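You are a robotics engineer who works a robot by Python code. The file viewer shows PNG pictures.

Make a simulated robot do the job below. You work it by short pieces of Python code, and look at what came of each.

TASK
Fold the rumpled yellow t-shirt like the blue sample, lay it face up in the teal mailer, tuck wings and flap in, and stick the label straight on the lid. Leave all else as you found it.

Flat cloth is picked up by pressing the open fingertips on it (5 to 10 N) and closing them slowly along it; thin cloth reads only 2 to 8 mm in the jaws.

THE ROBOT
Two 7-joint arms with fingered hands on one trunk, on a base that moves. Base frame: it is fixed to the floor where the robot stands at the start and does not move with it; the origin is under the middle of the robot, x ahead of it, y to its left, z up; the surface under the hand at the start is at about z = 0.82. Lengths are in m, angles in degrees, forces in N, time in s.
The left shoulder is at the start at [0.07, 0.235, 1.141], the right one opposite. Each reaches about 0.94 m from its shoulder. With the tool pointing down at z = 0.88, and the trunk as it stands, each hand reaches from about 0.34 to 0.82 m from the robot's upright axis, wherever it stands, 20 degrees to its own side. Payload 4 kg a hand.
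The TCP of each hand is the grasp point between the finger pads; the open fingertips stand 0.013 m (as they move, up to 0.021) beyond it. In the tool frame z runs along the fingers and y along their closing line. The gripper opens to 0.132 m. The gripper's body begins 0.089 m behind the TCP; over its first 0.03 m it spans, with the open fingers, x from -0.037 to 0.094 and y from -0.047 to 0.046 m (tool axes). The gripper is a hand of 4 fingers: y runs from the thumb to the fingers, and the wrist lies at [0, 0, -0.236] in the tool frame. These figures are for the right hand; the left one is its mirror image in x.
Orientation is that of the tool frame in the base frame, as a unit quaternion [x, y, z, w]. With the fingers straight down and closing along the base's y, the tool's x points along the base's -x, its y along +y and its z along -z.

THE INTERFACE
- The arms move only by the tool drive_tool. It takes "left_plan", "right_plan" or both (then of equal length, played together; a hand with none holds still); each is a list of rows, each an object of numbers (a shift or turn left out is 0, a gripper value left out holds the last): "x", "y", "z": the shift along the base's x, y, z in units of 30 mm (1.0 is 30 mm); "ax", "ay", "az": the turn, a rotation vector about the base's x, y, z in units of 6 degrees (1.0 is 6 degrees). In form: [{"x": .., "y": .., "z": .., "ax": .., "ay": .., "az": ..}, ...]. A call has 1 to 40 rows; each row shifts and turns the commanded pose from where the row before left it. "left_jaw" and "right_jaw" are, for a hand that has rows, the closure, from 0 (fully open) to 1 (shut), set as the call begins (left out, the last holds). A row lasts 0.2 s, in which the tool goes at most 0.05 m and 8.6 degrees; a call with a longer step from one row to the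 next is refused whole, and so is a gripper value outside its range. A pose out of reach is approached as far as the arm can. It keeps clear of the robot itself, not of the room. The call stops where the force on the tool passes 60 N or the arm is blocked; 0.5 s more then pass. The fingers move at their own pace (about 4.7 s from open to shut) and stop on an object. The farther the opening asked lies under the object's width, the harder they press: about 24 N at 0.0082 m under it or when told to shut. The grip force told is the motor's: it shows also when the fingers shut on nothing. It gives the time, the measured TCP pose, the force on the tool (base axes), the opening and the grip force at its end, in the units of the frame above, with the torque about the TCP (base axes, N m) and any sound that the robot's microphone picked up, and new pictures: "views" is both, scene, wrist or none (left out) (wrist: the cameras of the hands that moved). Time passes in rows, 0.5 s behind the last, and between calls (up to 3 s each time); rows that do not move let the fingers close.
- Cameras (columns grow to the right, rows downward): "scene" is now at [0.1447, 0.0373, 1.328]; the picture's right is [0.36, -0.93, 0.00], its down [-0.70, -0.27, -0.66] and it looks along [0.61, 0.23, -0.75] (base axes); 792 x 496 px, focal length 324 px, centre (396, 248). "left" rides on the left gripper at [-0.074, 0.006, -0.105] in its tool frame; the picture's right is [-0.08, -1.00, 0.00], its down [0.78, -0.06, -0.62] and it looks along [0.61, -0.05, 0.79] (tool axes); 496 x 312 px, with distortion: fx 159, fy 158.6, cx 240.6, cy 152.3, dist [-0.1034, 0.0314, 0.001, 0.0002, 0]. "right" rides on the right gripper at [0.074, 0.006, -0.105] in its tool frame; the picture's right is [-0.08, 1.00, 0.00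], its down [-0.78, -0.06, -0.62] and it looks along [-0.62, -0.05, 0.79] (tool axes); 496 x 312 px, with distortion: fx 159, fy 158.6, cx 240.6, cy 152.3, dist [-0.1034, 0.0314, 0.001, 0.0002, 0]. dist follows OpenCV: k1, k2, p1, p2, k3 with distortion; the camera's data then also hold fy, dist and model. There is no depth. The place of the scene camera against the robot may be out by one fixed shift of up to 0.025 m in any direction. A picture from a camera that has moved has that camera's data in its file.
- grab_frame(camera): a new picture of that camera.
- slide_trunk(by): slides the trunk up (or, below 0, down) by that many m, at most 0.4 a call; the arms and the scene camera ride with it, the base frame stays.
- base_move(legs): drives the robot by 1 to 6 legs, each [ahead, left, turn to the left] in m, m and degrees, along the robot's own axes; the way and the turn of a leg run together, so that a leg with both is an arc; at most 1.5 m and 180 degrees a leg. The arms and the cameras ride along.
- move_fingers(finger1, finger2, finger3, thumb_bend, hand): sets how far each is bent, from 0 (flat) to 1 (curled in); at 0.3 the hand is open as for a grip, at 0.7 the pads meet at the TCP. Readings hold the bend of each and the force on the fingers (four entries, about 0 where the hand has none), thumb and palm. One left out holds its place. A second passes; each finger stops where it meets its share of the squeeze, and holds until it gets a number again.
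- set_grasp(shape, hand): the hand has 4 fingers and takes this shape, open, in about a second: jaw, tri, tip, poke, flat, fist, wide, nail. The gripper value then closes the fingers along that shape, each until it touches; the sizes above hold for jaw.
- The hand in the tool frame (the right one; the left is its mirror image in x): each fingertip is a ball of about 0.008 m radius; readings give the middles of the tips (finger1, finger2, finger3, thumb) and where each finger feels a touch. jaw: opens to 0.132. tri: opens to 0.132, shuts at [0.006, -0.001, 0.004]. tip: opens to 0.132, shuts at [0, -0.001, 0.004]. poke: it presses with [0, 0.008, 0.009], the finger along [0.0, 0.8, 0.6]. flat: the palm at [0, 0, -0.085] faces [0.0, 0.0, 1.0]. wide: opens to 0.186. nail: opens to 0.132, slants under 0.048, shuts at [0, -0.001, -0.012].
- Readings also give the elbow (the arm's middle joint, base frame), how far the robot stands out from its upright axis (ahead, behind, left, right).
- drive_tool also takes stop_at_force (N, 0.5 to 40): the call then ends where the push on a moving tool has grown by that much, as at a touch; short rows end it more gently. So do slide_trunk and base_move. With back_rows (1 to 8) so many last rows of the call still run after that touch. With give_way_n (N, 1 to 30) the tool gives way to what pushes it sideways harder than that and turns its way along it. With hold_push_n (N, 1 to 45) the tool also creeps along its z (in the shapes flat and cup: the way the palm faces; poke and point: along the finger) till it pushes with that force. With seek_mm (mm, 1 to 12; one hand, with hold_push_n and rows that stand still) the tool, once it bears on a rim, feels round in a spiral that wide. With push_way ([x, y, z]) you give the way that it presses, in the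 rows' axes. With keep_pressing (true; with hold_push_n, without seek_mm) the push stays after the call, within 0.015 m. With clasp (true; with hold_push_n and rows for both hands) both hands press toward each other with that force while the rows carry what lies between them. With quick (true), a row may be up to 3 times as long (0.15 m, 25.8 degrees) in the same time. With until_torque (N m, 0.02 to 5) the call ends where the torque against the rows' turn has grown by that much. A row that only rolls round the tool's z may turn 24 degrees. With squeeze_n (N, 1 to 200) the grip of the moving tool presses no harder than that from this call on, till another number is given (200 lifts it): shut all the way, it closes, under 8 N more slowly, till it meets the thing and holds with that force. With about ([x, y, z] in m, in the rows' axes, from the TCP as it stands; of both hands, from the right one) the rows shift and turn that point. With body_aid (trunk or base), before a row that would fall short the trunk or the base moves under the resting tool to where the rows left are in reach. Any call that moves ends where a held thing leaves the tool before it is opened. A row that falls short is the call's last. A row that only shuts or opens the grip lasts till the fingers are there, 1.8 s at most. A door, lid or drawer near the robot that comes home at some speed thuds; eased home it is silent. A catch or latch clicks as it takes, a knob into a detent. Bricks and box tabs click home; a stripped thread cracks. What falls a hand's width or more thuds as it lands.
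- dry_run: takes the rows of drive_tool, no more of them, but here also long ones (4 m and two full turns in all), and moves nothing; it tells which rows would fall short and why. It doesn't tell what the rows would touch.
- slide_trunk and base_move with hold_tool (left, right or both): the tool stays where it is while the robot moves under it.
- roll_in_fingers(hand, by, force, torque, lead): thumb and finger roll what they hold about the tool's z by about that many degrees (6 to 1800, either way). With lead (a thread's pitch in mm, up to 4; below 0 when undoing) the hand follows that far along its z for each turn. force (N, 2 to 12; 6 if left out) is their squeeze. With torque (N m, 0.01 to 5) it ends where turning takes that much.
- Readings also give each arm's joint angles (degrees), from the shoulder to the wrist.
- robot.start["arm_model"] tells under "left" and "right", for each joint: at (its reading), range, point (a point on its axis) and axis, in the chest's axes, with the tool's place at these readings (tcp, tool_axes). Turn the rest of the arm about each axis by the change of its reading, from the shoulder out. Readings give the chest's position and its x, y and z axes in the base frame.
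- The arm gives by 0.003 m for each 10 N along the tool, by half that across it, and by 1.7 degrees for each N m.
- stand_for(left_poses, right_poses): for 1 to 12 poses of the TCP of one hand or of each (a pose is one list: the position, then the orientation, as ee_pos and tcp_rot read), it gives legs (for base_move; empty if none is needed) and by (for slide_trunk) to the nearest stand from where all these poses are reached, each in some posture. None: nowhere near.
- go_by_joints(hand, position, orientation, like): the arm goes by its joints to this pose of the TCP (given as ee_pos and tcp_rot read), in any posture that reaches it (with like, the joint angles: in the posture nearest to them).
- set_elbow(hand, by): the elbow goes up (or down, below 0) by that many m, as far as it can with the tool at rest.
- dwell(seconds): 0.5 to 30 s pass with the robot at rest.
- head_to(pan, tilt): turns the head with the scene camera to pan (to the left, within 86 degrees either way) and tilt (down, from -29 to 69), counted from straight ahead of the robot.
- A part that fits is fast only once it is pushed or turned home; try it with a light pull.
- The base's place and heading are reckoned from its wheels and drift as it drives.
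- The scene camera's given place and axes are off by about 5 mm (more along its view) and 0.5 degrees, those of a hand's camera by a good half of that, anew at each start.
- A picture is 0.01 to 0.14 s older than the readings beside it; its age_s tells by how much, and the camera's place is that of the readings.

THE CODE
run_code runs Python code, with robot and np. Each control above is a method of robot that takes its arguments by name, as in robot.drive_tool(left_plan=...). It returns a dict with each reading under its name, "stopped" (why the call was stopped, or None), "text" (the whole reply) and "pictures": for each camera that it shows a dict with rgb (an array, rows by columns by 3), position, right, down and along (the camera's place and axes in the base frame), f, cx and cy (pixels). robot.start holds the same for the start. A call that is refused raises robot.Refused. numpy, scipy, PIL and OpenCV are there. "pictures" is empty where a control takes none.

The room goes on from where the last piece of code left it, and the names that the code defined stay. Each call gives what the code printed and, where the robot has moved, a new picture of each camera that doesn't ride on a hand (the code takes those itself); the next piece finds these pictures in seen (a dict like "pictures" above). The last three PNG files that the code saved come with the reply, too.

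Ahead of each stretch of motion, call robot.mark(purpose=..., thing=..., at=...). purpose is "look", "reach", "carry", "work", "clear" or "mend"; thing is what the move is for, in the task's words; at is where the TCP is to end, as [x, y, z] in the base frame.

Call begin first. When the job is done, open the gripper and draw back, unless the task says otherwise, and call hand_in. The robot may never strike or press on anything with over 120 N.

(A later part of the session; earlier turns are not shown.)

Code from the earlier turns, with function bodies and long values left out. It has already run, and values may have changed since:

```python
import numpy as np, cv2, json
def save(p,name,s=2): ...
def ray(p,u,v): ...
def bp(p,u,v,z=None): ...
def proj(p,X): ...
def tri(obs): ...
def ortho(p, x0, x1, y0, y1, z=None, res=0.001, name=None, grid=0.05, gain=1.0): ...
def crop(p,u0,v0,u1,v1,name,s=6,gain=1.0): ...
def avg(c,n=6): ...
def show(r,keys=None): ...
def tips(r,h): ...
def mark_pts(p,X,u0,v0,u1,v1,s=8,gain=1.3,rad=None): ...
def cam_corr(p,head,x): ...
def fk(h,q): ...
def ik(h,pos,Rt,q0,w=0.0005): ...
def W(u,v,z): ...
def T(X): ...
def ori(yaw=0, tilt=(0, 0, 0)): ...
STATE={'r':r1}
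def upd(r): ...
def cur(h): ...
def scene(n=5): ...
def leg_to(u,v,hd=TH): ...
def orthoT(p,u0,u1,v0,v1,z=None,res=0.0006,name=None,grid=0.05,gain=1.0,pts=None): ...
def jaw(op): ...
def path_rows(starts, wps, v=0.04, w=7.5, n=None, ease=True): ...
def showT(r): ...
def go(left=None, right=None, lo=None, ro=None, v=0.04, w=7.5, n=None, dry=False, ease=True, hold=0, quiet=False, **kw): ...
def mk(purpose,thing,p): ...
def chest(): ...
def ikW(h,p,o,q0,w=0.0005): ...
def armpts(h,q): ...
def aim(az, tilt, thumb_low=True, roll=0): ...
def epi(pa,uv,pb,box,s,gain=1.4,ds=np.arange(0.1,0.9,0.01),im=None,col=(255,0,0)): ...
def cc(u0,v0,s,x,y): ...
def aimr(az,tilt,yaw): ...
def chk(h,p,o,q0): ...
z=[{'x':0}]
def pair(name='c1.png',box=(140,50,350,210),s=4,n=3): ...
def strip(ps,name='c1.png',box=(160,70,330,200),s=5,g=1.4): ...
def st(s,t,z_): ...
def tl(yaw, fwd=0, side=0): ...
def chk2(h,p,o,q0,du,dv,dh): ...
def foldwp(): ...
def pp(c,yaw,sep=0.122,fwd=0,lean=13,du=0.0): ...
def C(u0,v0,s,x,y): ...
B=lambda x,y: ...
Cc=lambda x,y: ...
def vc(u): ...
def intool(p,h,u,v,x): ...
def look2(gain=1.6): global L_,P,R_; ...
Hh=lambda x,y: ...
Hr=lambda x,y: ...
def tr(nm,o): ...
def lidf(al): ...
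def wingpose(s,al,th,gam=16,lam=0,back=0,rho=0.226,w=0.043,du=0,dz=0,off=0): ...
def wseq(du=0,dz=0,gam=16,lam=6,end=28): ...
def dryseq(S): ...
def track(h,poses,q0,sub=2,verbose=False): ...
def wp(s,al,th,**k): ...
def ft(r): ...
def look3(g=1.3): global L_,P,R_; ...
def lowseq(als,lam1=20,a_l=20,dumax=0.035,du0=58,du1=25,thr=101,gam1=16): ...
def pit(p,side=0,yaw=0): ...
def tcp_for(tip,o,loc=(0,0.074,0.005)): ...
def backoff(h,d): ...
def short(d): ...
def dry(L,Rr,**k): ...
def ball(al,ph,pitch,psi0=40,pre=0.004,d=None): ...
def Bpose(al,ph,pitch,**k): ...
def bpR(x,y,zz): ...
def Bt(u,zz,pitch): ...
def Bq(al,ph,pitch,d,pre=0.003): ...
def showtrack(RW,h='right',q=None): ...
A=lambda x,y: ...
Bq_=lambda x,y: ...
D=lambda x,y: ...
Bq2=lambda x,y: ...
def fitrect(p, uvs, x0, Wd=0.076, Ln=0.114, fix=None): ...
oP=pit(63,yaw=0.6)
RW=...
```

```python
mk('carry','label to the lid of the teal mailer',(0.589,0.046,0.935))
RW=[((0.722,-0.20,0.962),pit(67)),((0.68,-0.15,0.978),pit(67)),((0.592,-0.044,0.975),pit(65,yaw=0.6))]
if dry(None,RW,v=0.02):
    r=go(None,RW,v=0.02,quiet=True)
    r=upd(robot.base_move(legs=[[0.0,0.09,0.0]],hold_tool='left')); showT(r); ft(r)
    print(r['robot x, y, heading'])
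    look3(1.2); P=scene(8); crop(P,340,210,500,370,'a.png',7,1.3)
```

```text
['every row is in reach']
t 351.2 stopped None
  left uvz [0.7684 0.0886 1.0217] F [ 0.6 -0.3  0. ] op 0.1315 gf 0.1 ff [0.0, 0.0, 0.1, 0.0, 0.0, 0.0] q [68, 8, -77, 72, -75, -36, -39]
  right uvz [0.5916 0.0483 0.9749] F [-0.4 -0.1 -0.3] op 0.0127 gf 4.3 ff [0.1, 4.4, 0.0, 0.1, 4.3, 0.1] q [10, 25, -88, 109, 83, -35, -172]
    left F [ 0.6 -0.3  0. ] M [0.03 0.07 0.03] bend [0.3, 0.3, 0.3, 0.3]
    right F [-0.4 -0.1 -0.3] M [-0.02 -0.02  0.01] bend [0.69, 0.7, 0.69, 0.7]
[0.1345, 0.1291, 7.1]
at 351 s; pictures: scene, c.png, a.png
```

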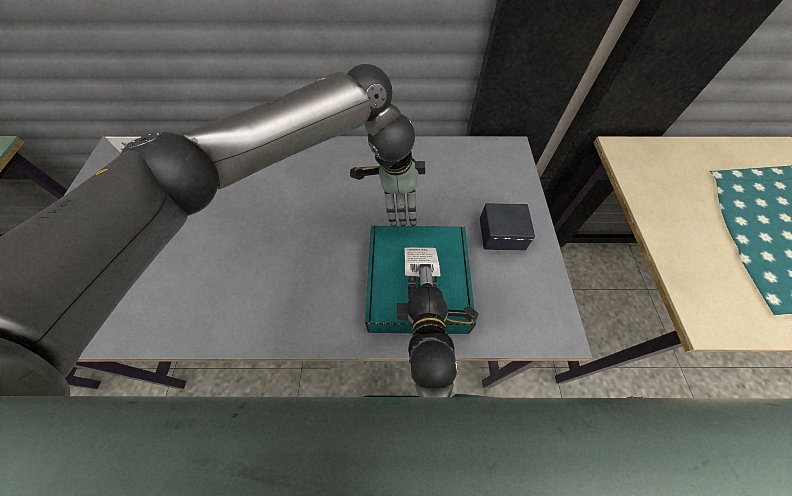

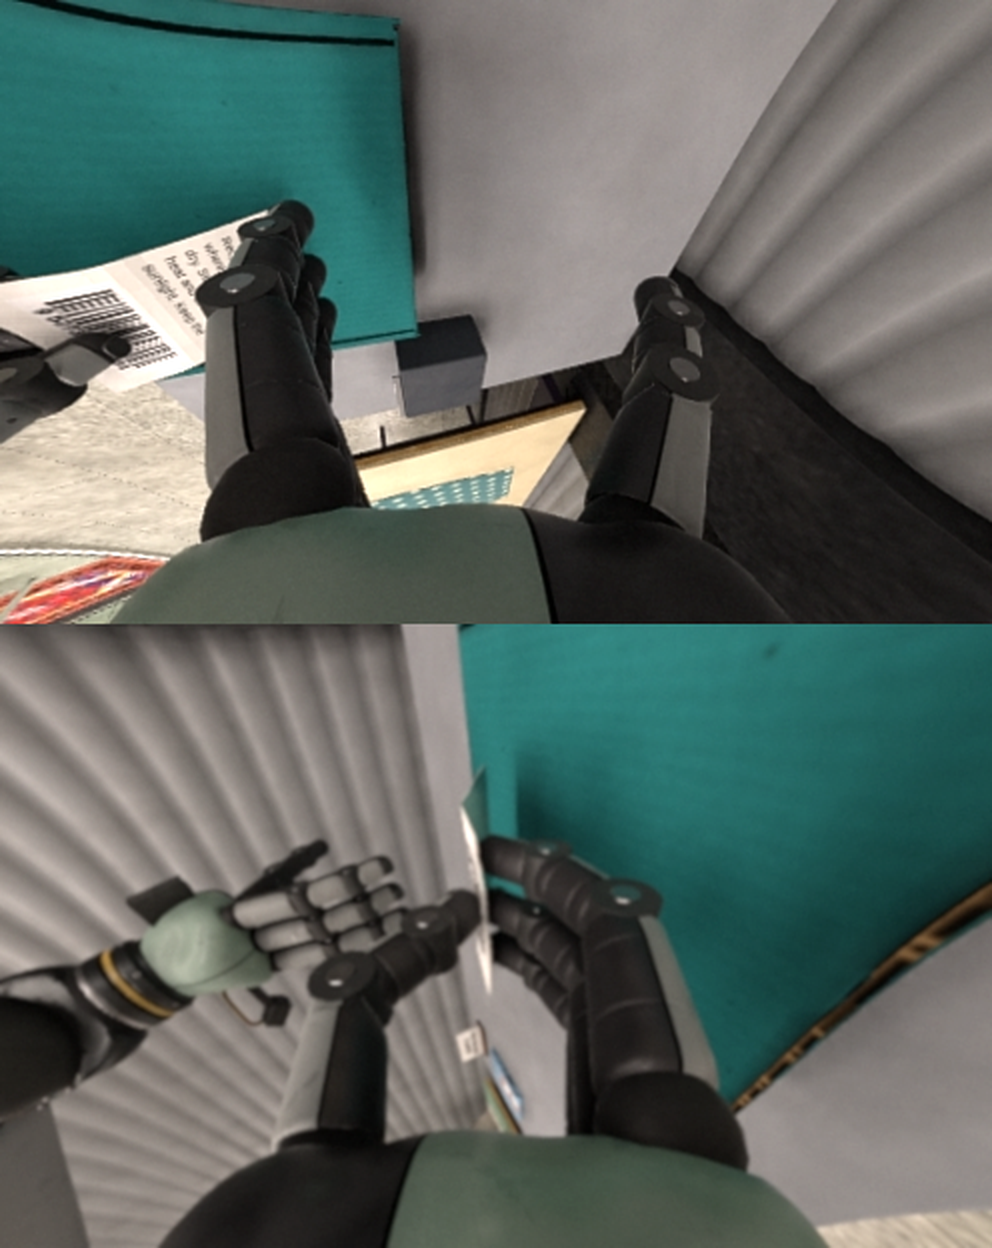

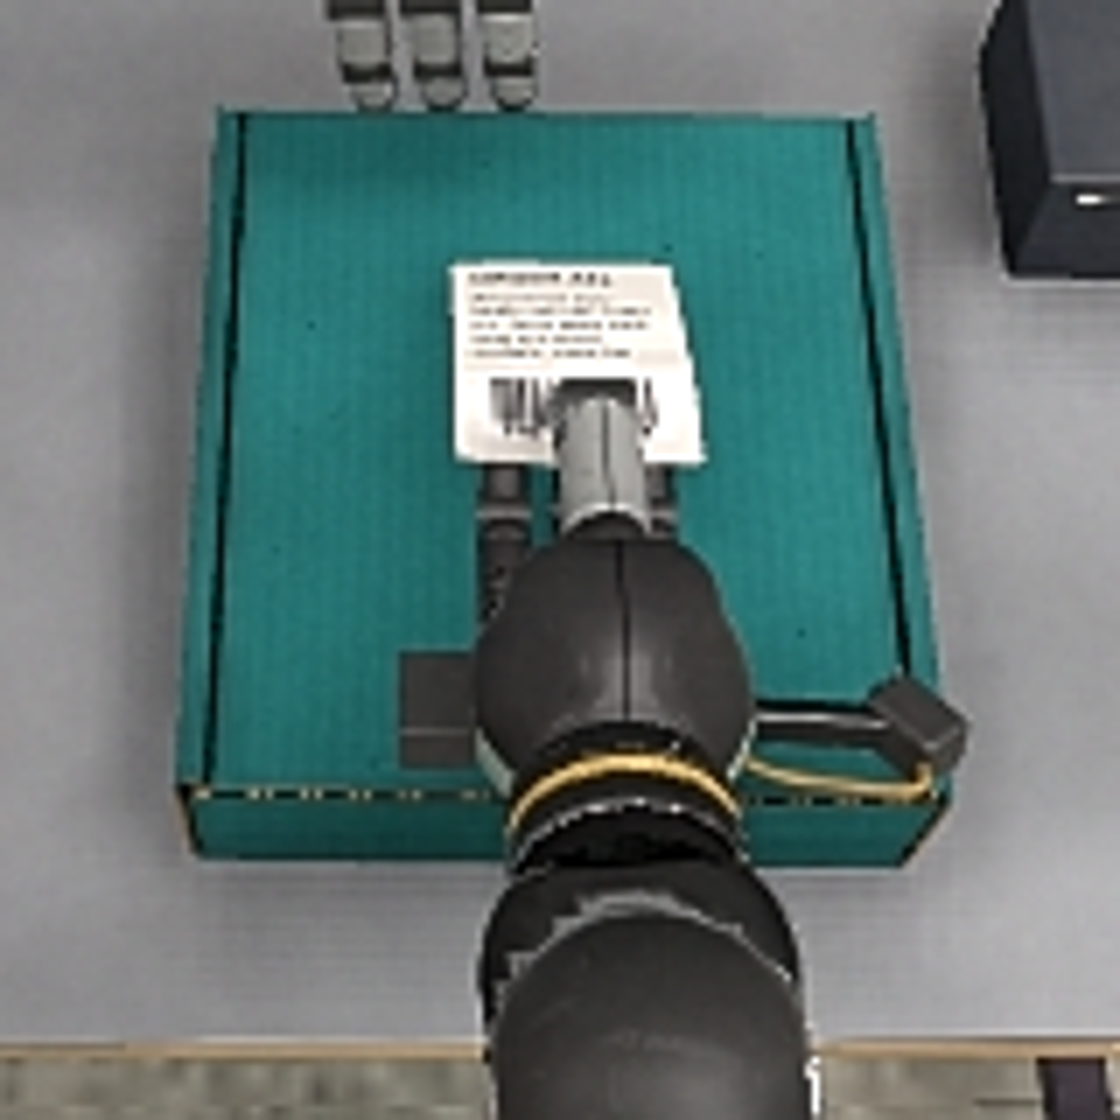

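```python
D=lambda x,y:C(340,210,7,x,y)
cs=np.array([T(bp(P,*D(*xy),0.898)) for xy in ((219,109),(874,114),(952,800),(172,788))]); print(cs.round(4),cs.mean(0).round(4))
for i,j in ((3,0),(2,1)): d_=cs[j]-cs[i]; print('side yaw',np.degrees(np.arctan2(d_[1],d_[0])).round(2))
for i,j in ((1,0),(2,3)): d_=cs[j]-cs[i]; print('end yaw',(np.degrees(np.arctan2(d_[1],d_[0]))-90).round(2))
for zf in (0.92,0.93,0.94):
    ls=np.array([T(bp(P,*D(*xy),zz)) for xy,zz in (((451,264),zf),((672,266),zf),((706,464),0.980),((457,461),0.980))]); 
    f_=(ls[0]+ls[1])/2; n_=(ls[2]+ls[3])/2
    print(zf,'far',f_.round(4),'near',n_.round(4),'len',np.linalg.norm(f_-n_).round(4),'wid',np.linalg.norm(ls[0]-ls[1]).round(4),np.linalg.norm(ls[2]-ls[3]).round(4),'axis',np.degrees(np.arctan2((f_-n_)[1],(f_-n_)[0])).round(2),'ends',[(np.degrees(np.arctan2(d_[1],d_[0]))-90).round(2) for d_ in (ls[0]-ls[1],ls[3]-ls[2])])
print('far R corner Rcam',[bpR(*Hr(485,766),zz) for zz in (0.92,0.93,0.94)])
```

```text
[[ 0.7584  0.173   0.898 ]
 [ 0.7623 -0.0772  0.898 ]
 [ 0.4959 -0.0797  0.898 ]
 [ 0.4943  0.1728  0.898 ]] [0.6277 0.0472 0.898 ]
side yaw 0.04
side yaw 0.53
end yaw 0.9
end yaw 0.36
0.92 far [0.6801 0.0452 0.92  ] near [0.5749 0.0451 0.98  ] len 0.1211 wid 0.0787 0.0772 axis 0.07 ends [np.float64(0.79), np.float64(0.57)]
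0.93 far [0.6743 0.046  0.93  ] near [0.5749 0.0451 0.98  ] len 0.1113 wid 0.0775 0.0772 axis 0.54 ends [np.float64(0.79), np.float64(0.57)]
0.94 far [0.6685 0.0468 0.94  ] near [0.5749 0.0451 0.98  ] len 0.1018 wid 0.0764 0.0772 axis 1.07 ends [np.float64(0.79), np.float64(0.57)]
far R corner Rcam [array([0.6946, 0.0146, 0.92  ]), array([0.6735, 0.0101, 0.93  ]), array([0.6523, 0.0057, 0.94  ])]
at 351 s; pictures: none, as the robot has not moved
```

```python
oS=pit(14,side=0)
oR_=cur('right')[1]
RW=[((0.599,0.0495,0.955),oR_),((0.600,0.0495,0.938),oR_)]
LW=[(tcp_for((0.675,0.06,0.975),oS),oS),(tcp_for((0.662,0.048,0.945),oS),oS)]
if dry(LW+[(tcp_for((0.662,0.048,0.905),oS),oS)],RW+[RW[-1]],v=0.012):
    r=go(LW,RW,v=0.011); ft(r); look3(1.2); P=scene(8); crop(P,340,210,500,370,'a.png',7,1.3)
    print(T(tips(r,'left')).round(4))
```

```text
['every row is in reach']
t 354.0 stopped None
  left uvz [0.7326 0.047  0.9682] F [ 0.9 -0.4 -0.1] op 0.1315 gf 0.1 ff [0.1, 0.0, 0.1, 0.0, 0.1, 0.1] q [68, -3, -85, 59, -74, -34, -35]
  right uvz [0.5994 0.0487 0.9379] F [-0.2 -0.3  0.2] op 0.0127 gf 3.8 ff [0.0, 4.5, 0.0, 0.1, 4.1, 0.1] q [2, 23, -77, 102, 71, -29, -167]
  >> left joints allow a turn about the tool's z of: [180.0, -310.0]
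  >> right joints allow a turn about the tool's z of: [310.0, -10.0]
    left F [ 0.9 -0.4 -0.1] M [0.06 0.12 0.03] bend [0.3, 0.3, 0.3, 0.3]
    right F [-0.2 -0.3  0.2] M [-0.02  0.06  0.04] bend [0.69, 0.7, 0.69, 0.7]
[[0.6617 0.0703 0.9457]
 [0.6624 0.0477 0.9453]
 [0.6624 0.0248 0.9452]
 [0.8072 0.0472 0.9841]]
at 354 s; pictures: scene, c.png, a.png
```

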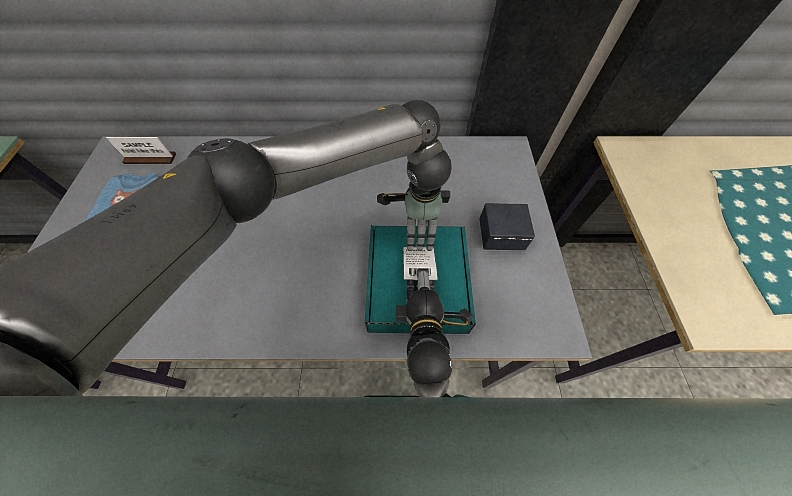

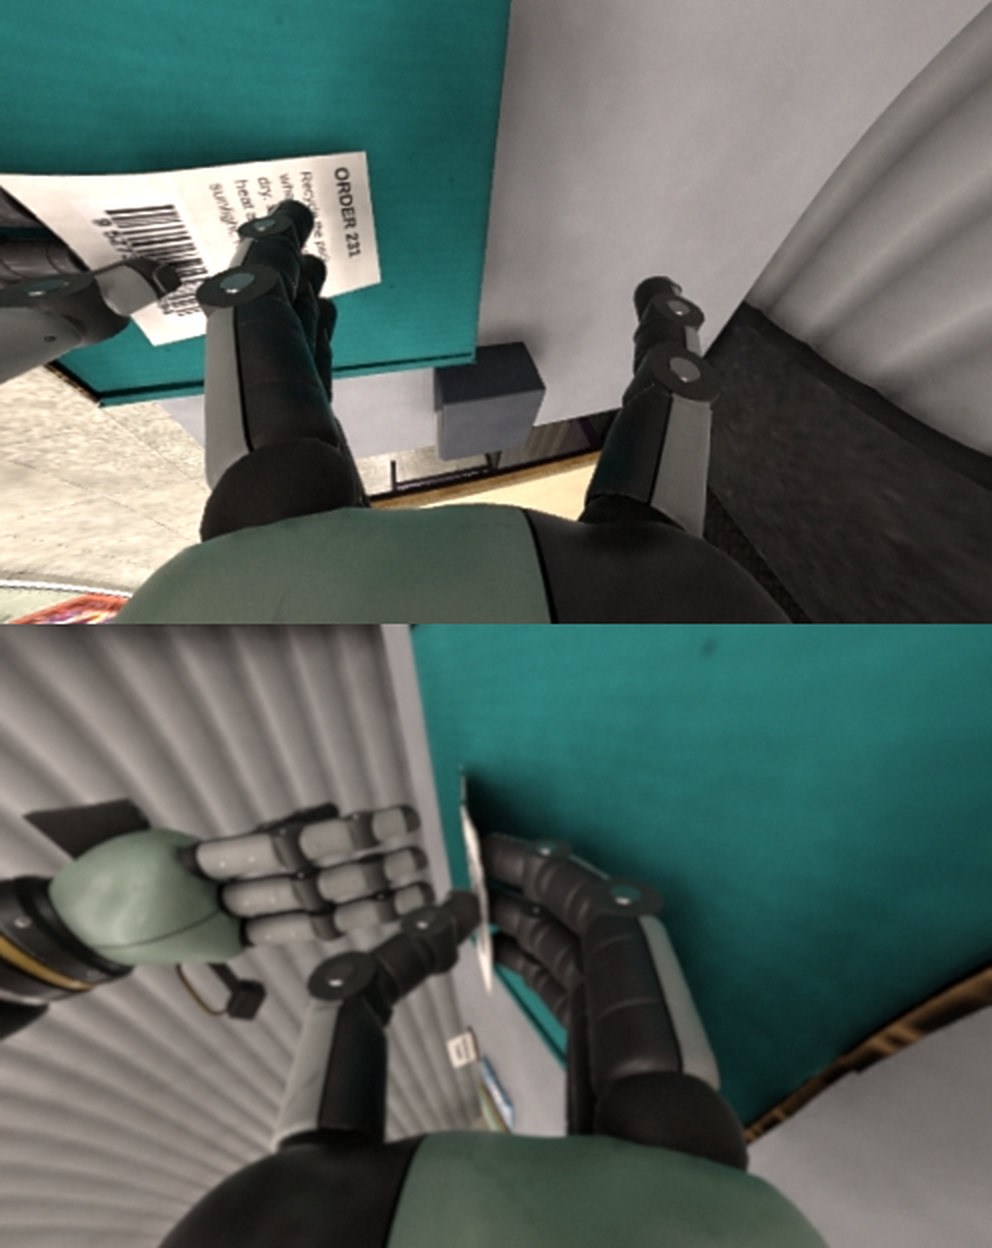

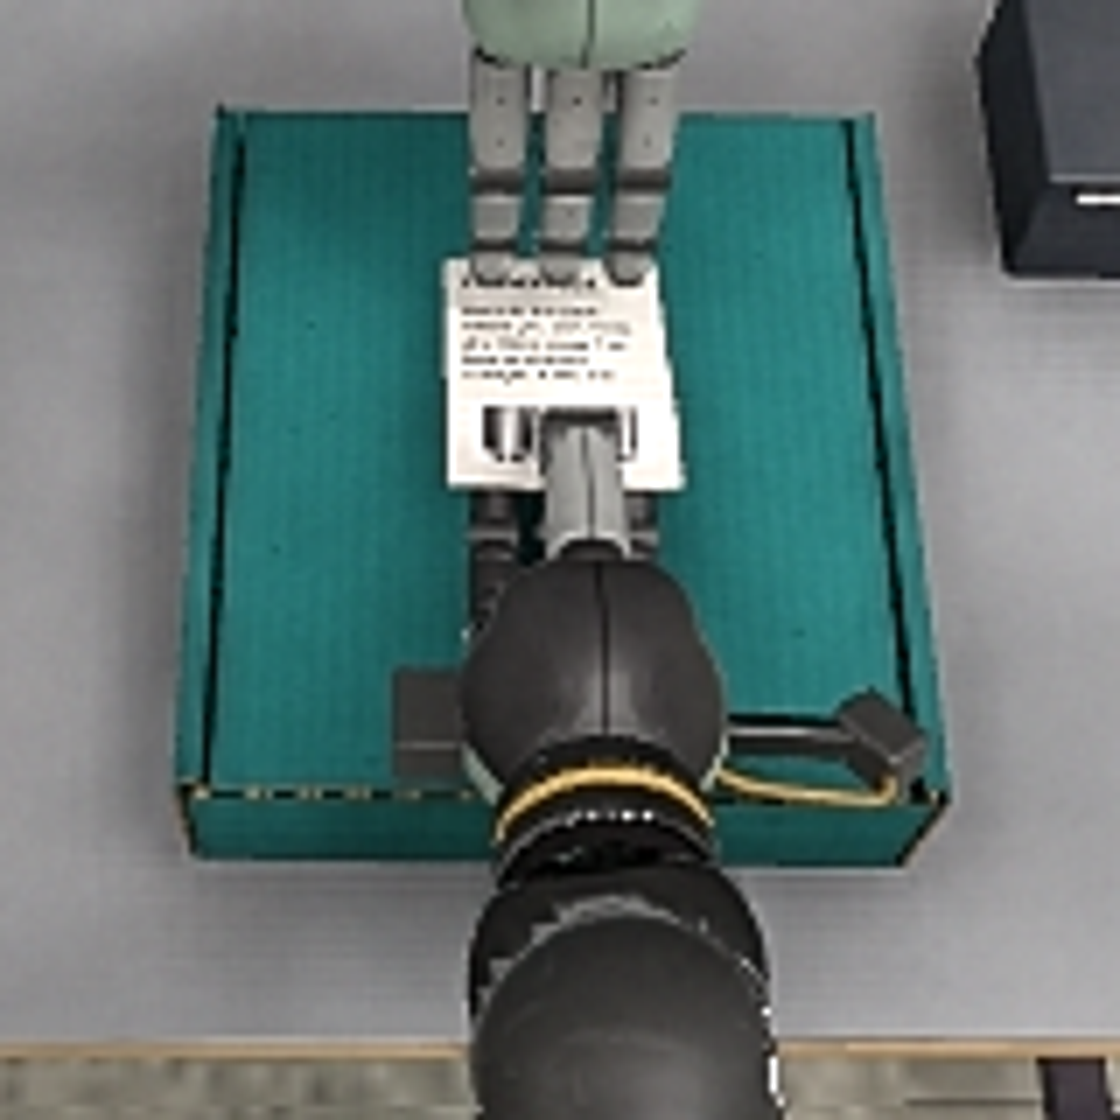

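```python
r=STATE['r']
showT(r)
look3(1.3)
crop(P,340,210,500,370,'a.png',7,1.3)
for h in ('left','right'):
    print(h,[np.round(T(t),4) for t in tips(r,h)])
```

```text
t 354.0 stopped None
  left uvz [0.7326 0.047  0.9682] F [ 0.9 -0.4 -0.1] op 0.1315 gf 0.1 ff [0.1, 0.0, 0.1, 0.0, 0.1, 0.1] q [68, -3, -85, 59, -74, -34, -35]
  right uvz [0.5994 0.0487 0.9379] F [-0.2 -0.3  0.2] op 0.0127 gf 3.8 ff [0.0, 4.5, 0.0, 0.1, 4.1, 0.1] q [2, 23, -77, 102, 71, -29, -167]
  >> left joints allow a turn about the tool's z of: [180.0, -310.0]
  >> right joints allow a turn about the tool's z of: [310.0, -10.0]
left [array([0.6617, 0.0703, 0.9457]), array([0.6624, 0.0477, 0.9453]), array([0.6624, 0.0248, 0.9452]), array([0.8072, 0.0472, 0.9841])]
right [array([0.6008, 0.0255, 0.9271]), array([0.6011, 0.0492, 0.9282]), array([0.6007, 0.0716, 0.9273]), array([0.604 , 0.0477, 0.9422])]
at 354 s; pictures: c.png, a.png
```

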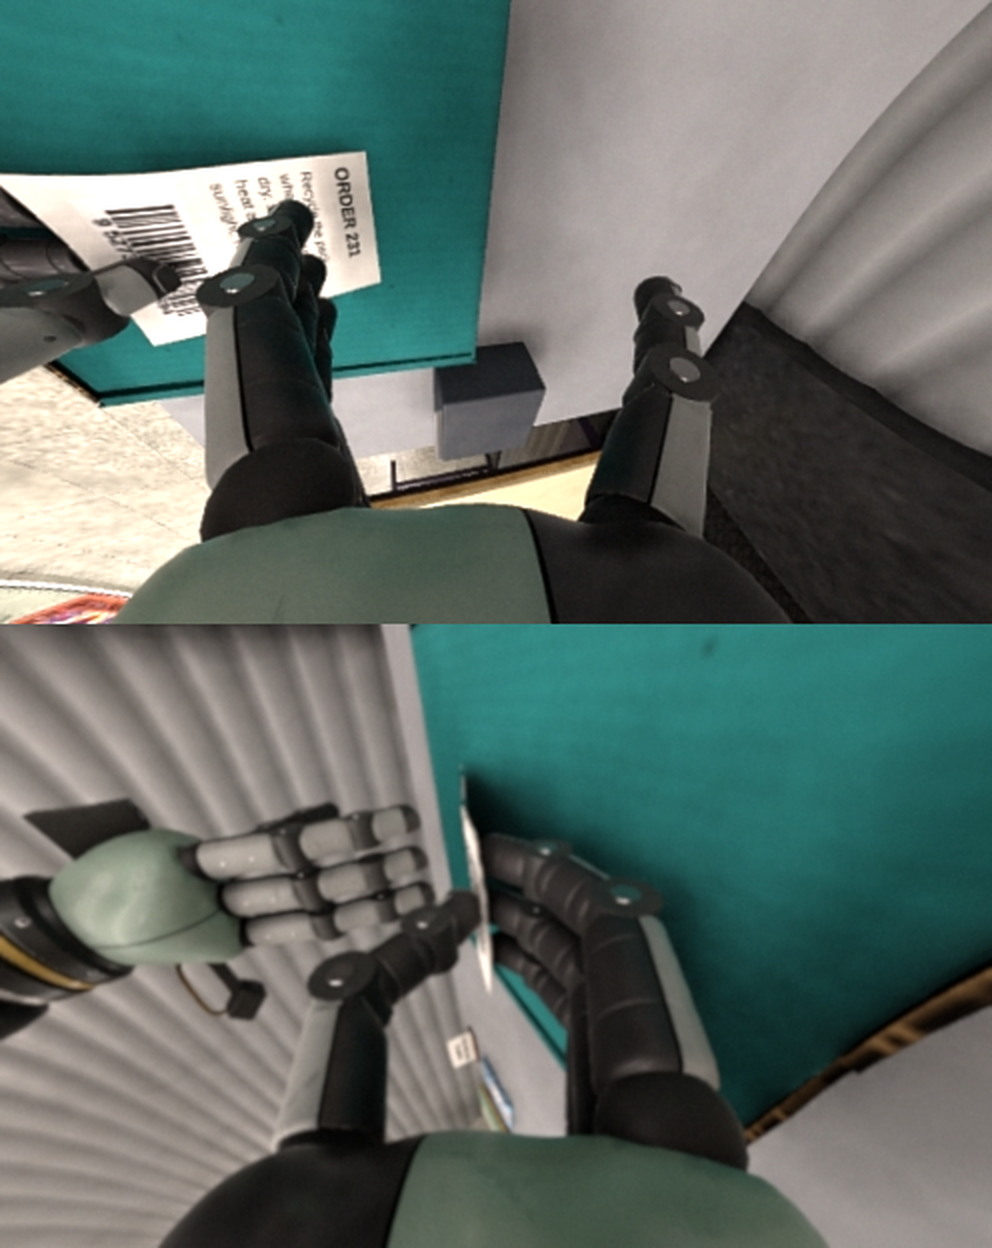

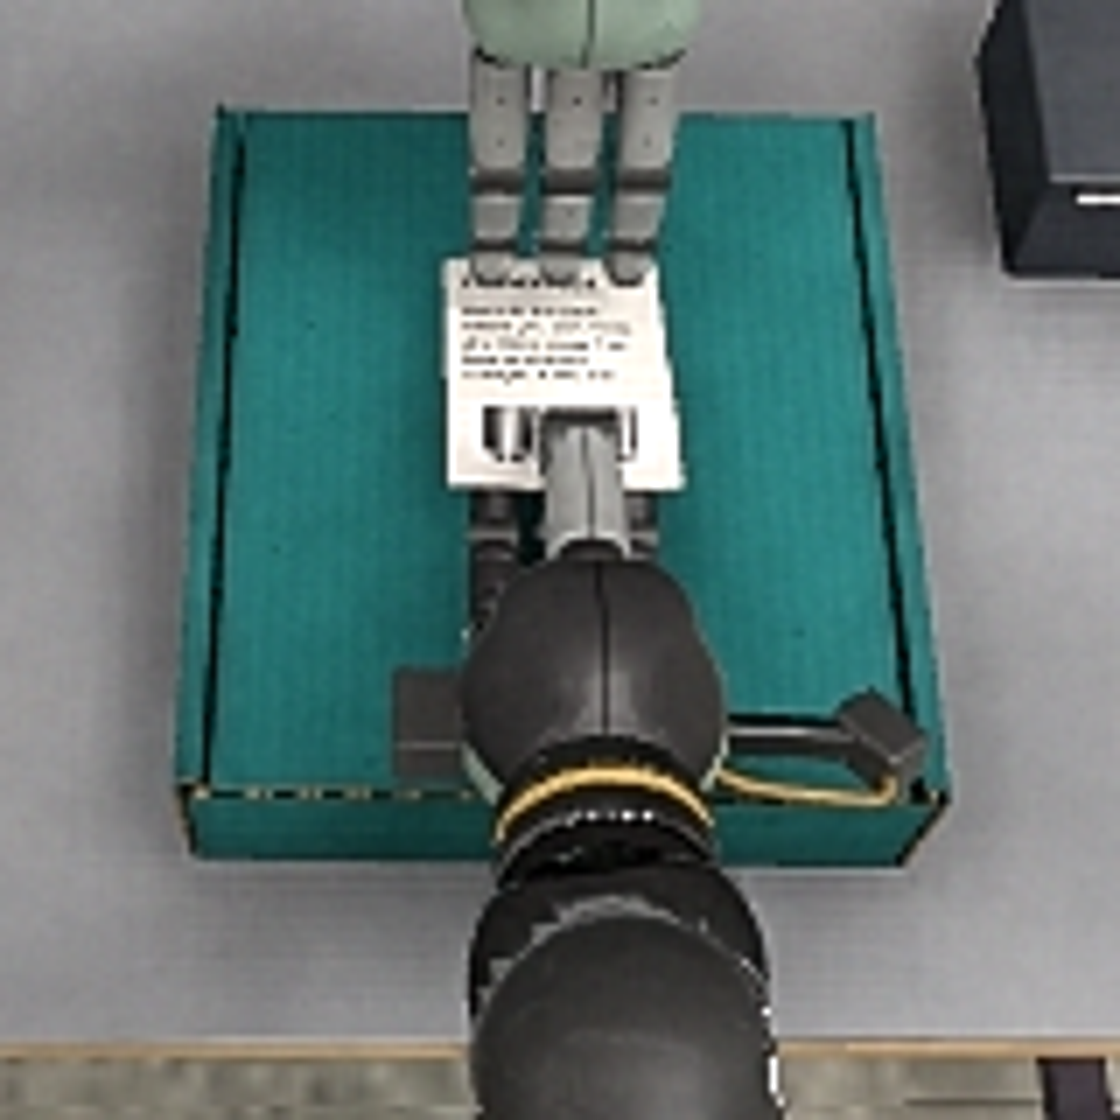

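```python
tp=tcp_for((0.668,0.048,0.902),oS)
mk('work','label',tp)
r=go([(tcp_for((0.668,0.048,0.920),oS),oS)],None,v=0.012,quiet=True)
r=go([(tp,oS)],None,v=0.004,ease=False,stop_at_force=6)
print([np.round(T(t),4) for t in tips(r,'left')])
look3(1.3)
crop(P,340,210,500,370,'a.png',7,1.3)
```

```text
t 357.2 stopped stopped in row 5 (left hand): the force on the tool changed by as much as was asked; the commanded pose now lies on the row's line, as far along as the tool got
  left uvz [0.7389 0.0485 0.9288] F [ 0.2 -0.2  0.6] op 0.1315 gf 0.0 ff [0.3, 0.2, 0.4, 0.0, 0.0, 0.1] q [65, -5, -88, 53, -68, -33, -41]
  right uvz [0.5997 0.0493 0.9379] F [ 0.2 -0.  -0.5] op 0.0127 gf 4.4 ff [0.0, 4.3, 0.0, 0.1, 4.2, 0.0] q [2, 23, -77, 102, 71, -29, -167]
  >> left joints allow a turn about the tool's z of: [170.0, -280.0]
  >> stopped in row 5 (left hand): the force on the tool changed by as much as was asked; the commanded pose now lies on the row's line, as far along as the tool got
[array([0.6671, 0.0716, 0.9053]), array([0.6686, 0.0492, 0.9063]), array([0.6685, 0.0263, 0.9062]), array([0.8136, 0.0487, 0.9443])]
at 357 s; pictures: scene, c.png, a.png
```

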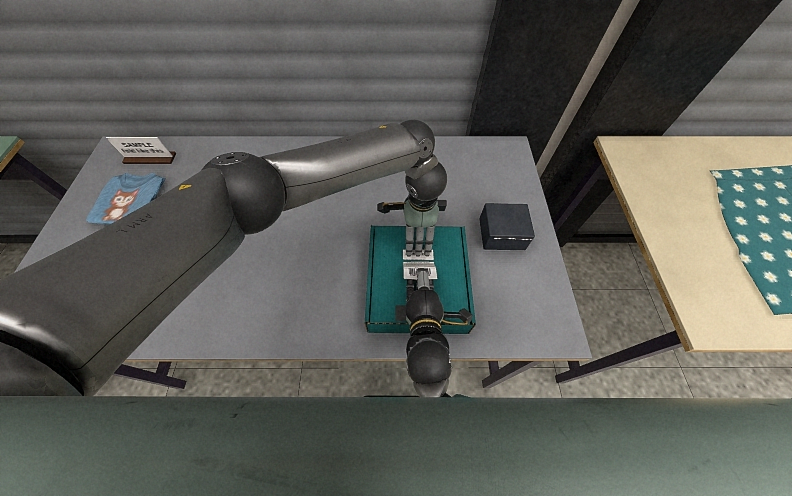

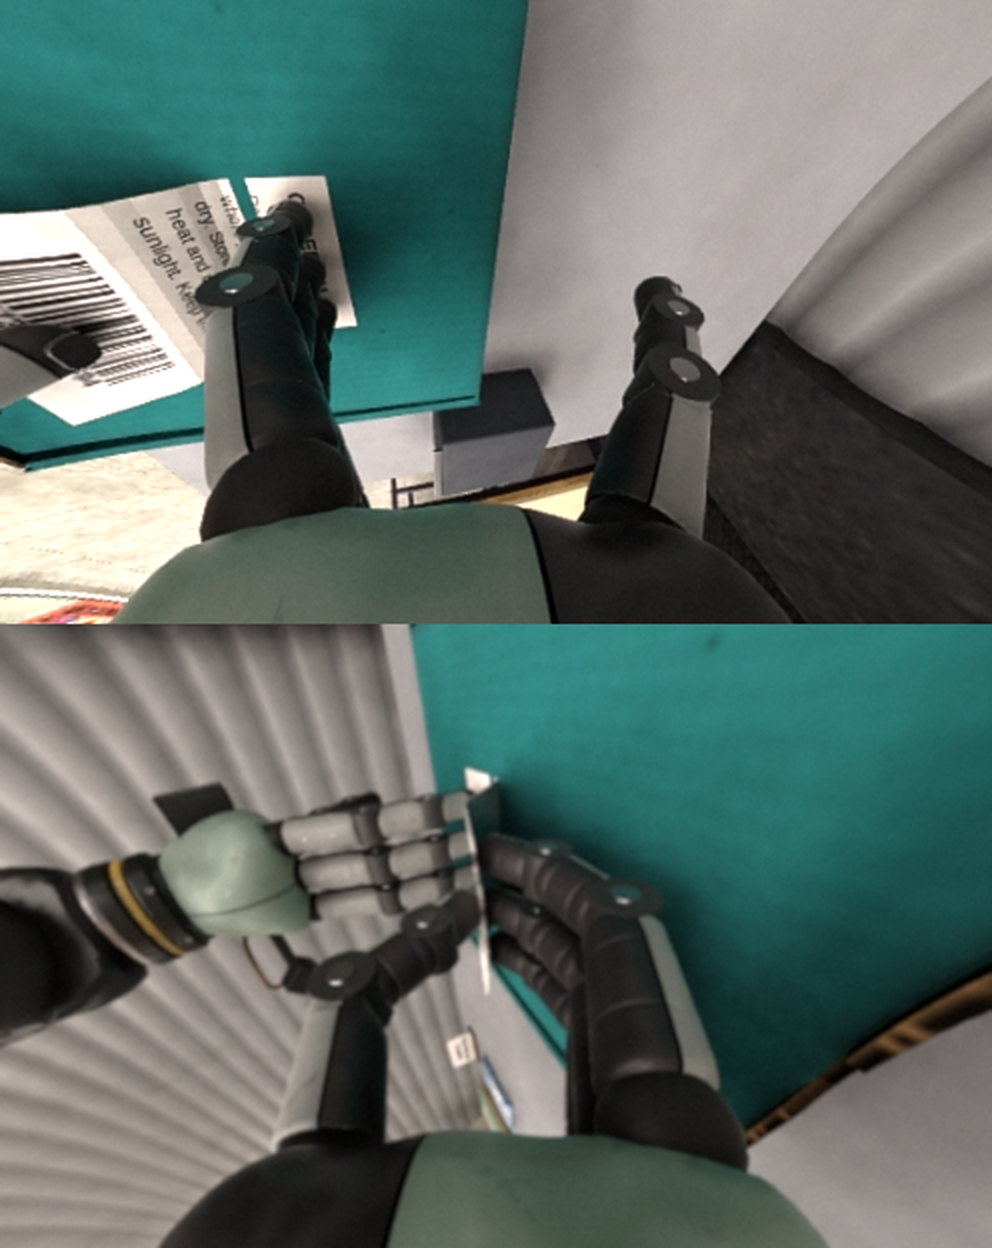

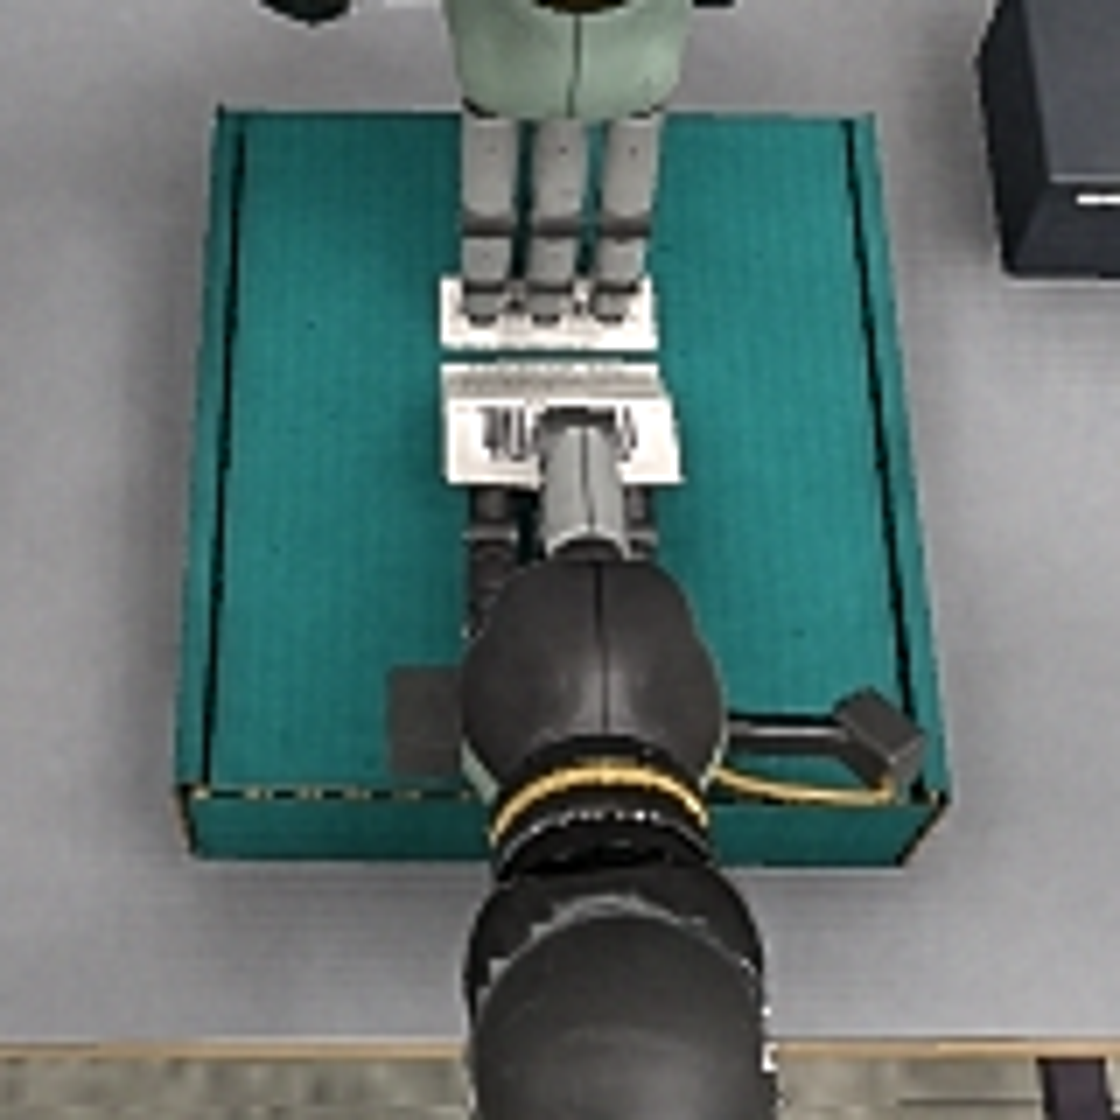

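```python
from PIL import Image
im=avg('left',6)
a=im['rgb'] if isinstance(im,dict) else im
Image.fromarray(np.clip(a[70:220,20:200],0,255).astype('uint8')).resize((1260,1050),Image.BICUBIC).save('b.png')
im=avg('right',6)
a=im['rgb'] if isinstance(im,dict) else im
Image.fromarray(np.clip(a[55:195,190:310]*1.3,0,255).astype('uint8')).resize((960,1120),Image.BICUBIC).save('d.png')
```

```text
at 357 s; pictures: b.png, d.png
```

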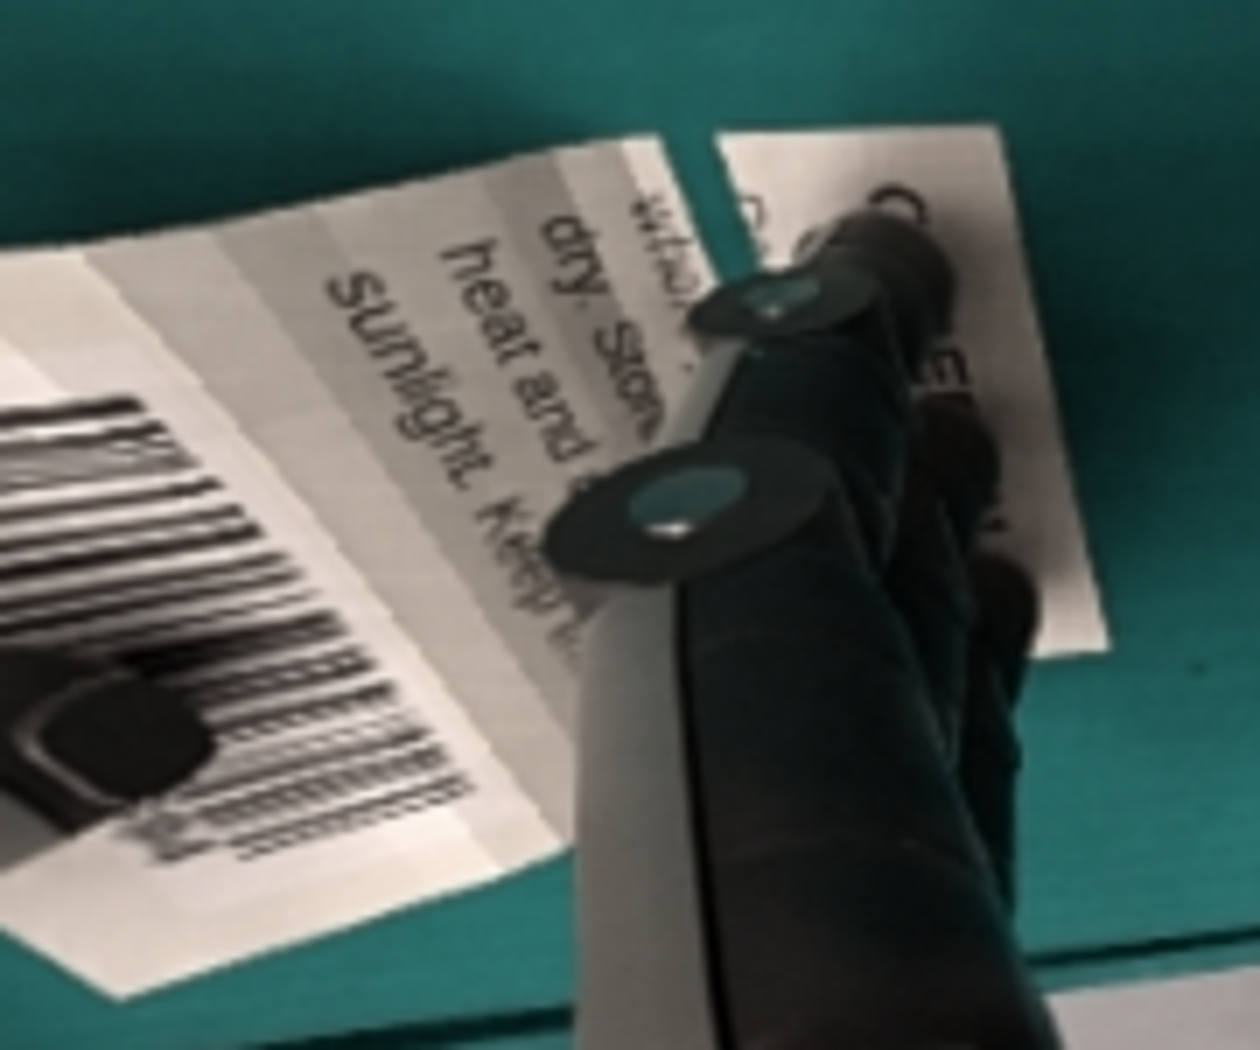

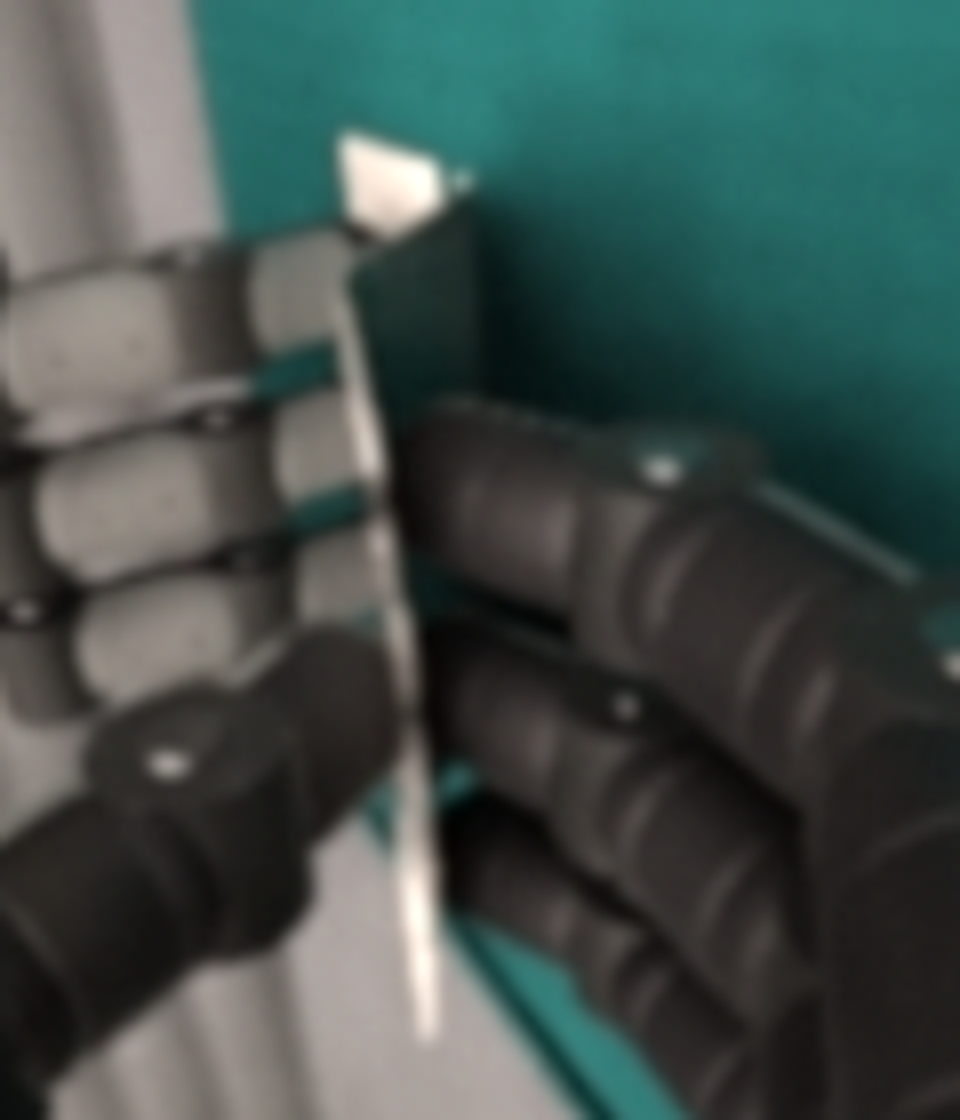

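```python
print(dry(None,[((0.560,0.049,0.939),None),((0.53,0.040,0.945),None),((0.47,-0.06,0.99),None)]))
print(dry(None,[((0.560,0.049,0.939),None)]))
```

```text
['every row is in reach']
True
['every row is in reach']
True
at 357 s; pictures: scene
```

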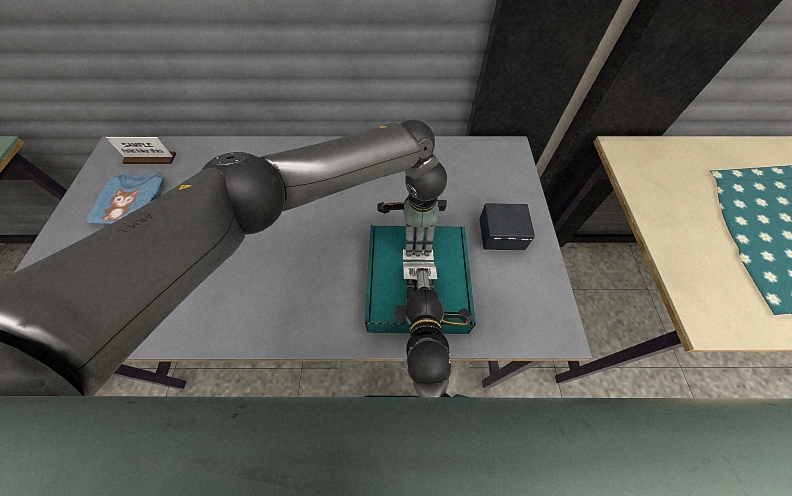

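```python
mk('work','label',T(cur('left')[0]))
r=upd(robot.drive_tool(left_plan=z*5,hold_push_n=7,push_way=[0,0,-1],keep_pressing=True)); showT(r)
mk('clear','label',(0.545,0.049,0.940))
r=upd(robot.move_fingers(hand='right',thumb_bend=0.58)); showT(r)
r=go(None,[((0.545,0.049,0.940),None)],v=0.010)
look3(1.3)
crop(P,340,210,500,370,'a.png',7,1.3)
```

```text
t 358.3 stopped None
  left uvz [0.7387 0.0487 0.9281] F [ 1.  -0.7  7. ] op 0.1312 gf 0.1 ff [3.0, 0.6, 3.7, 0.0, 0.1, 0.0] q [65, -5, -88, 52, -68, -32, -41]
  right uvz [0.5995 0.0492 0.938 ] F [ 0.2  0.1 -0.6] op 0.0127 gf 4.5 ff [0.0, 4.4, 0.0, 0.1, 4.2, 0.0] q [2, 23, -77, 102, 71, -29, -167]
  >> left joints allow a turn about the tool's z of: [170.0, -280.0]
t 359.6 stopped None
  left uvz [0.7389 0.0488 0.9281] F [ 0.9 -0.9  6.8] op 0.1312 gf 0.0 ff [5.2, 0.1, 1.1, 0.0, 0.0, 0.1] q [65, -5, -88, 51, -68, -32, -41]
  right uvz [0.5993 0.0491 0.9381] F [-0.3  0.1 -0.1] op 0.0219 gf 0.7 ff [0.0, 0.9, 0.1, 0.1, 0.1, 0.0] q [2, 23, -77, 102, 71, -29, -167]
t 361.8 stopped None
  left uvz [0.7377 0.0488 0.9278] F [-0.5  0.4  7.4] op 0.1312 gf 0.2 ff [4.7, 0.7, 2.0, 0.0, 0.1, 0.0] q [65, -5, -88, 51, -68, -32, -42]
  right uvz [0.5454 0.0492 0.9401] F [-0.2 -0.1 -0.2] op 0.0284 gf 0.4 ff [0.1, 0.3, 0.1, 0.0, 0.0, 0.0] q [-7, 22, -75, 106, 73, -22, -172]
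  >> right joints allow a turn about the tool's z of: [340.0, 0.0]
at 362 s; pictures: scene, c.png, a.png
```

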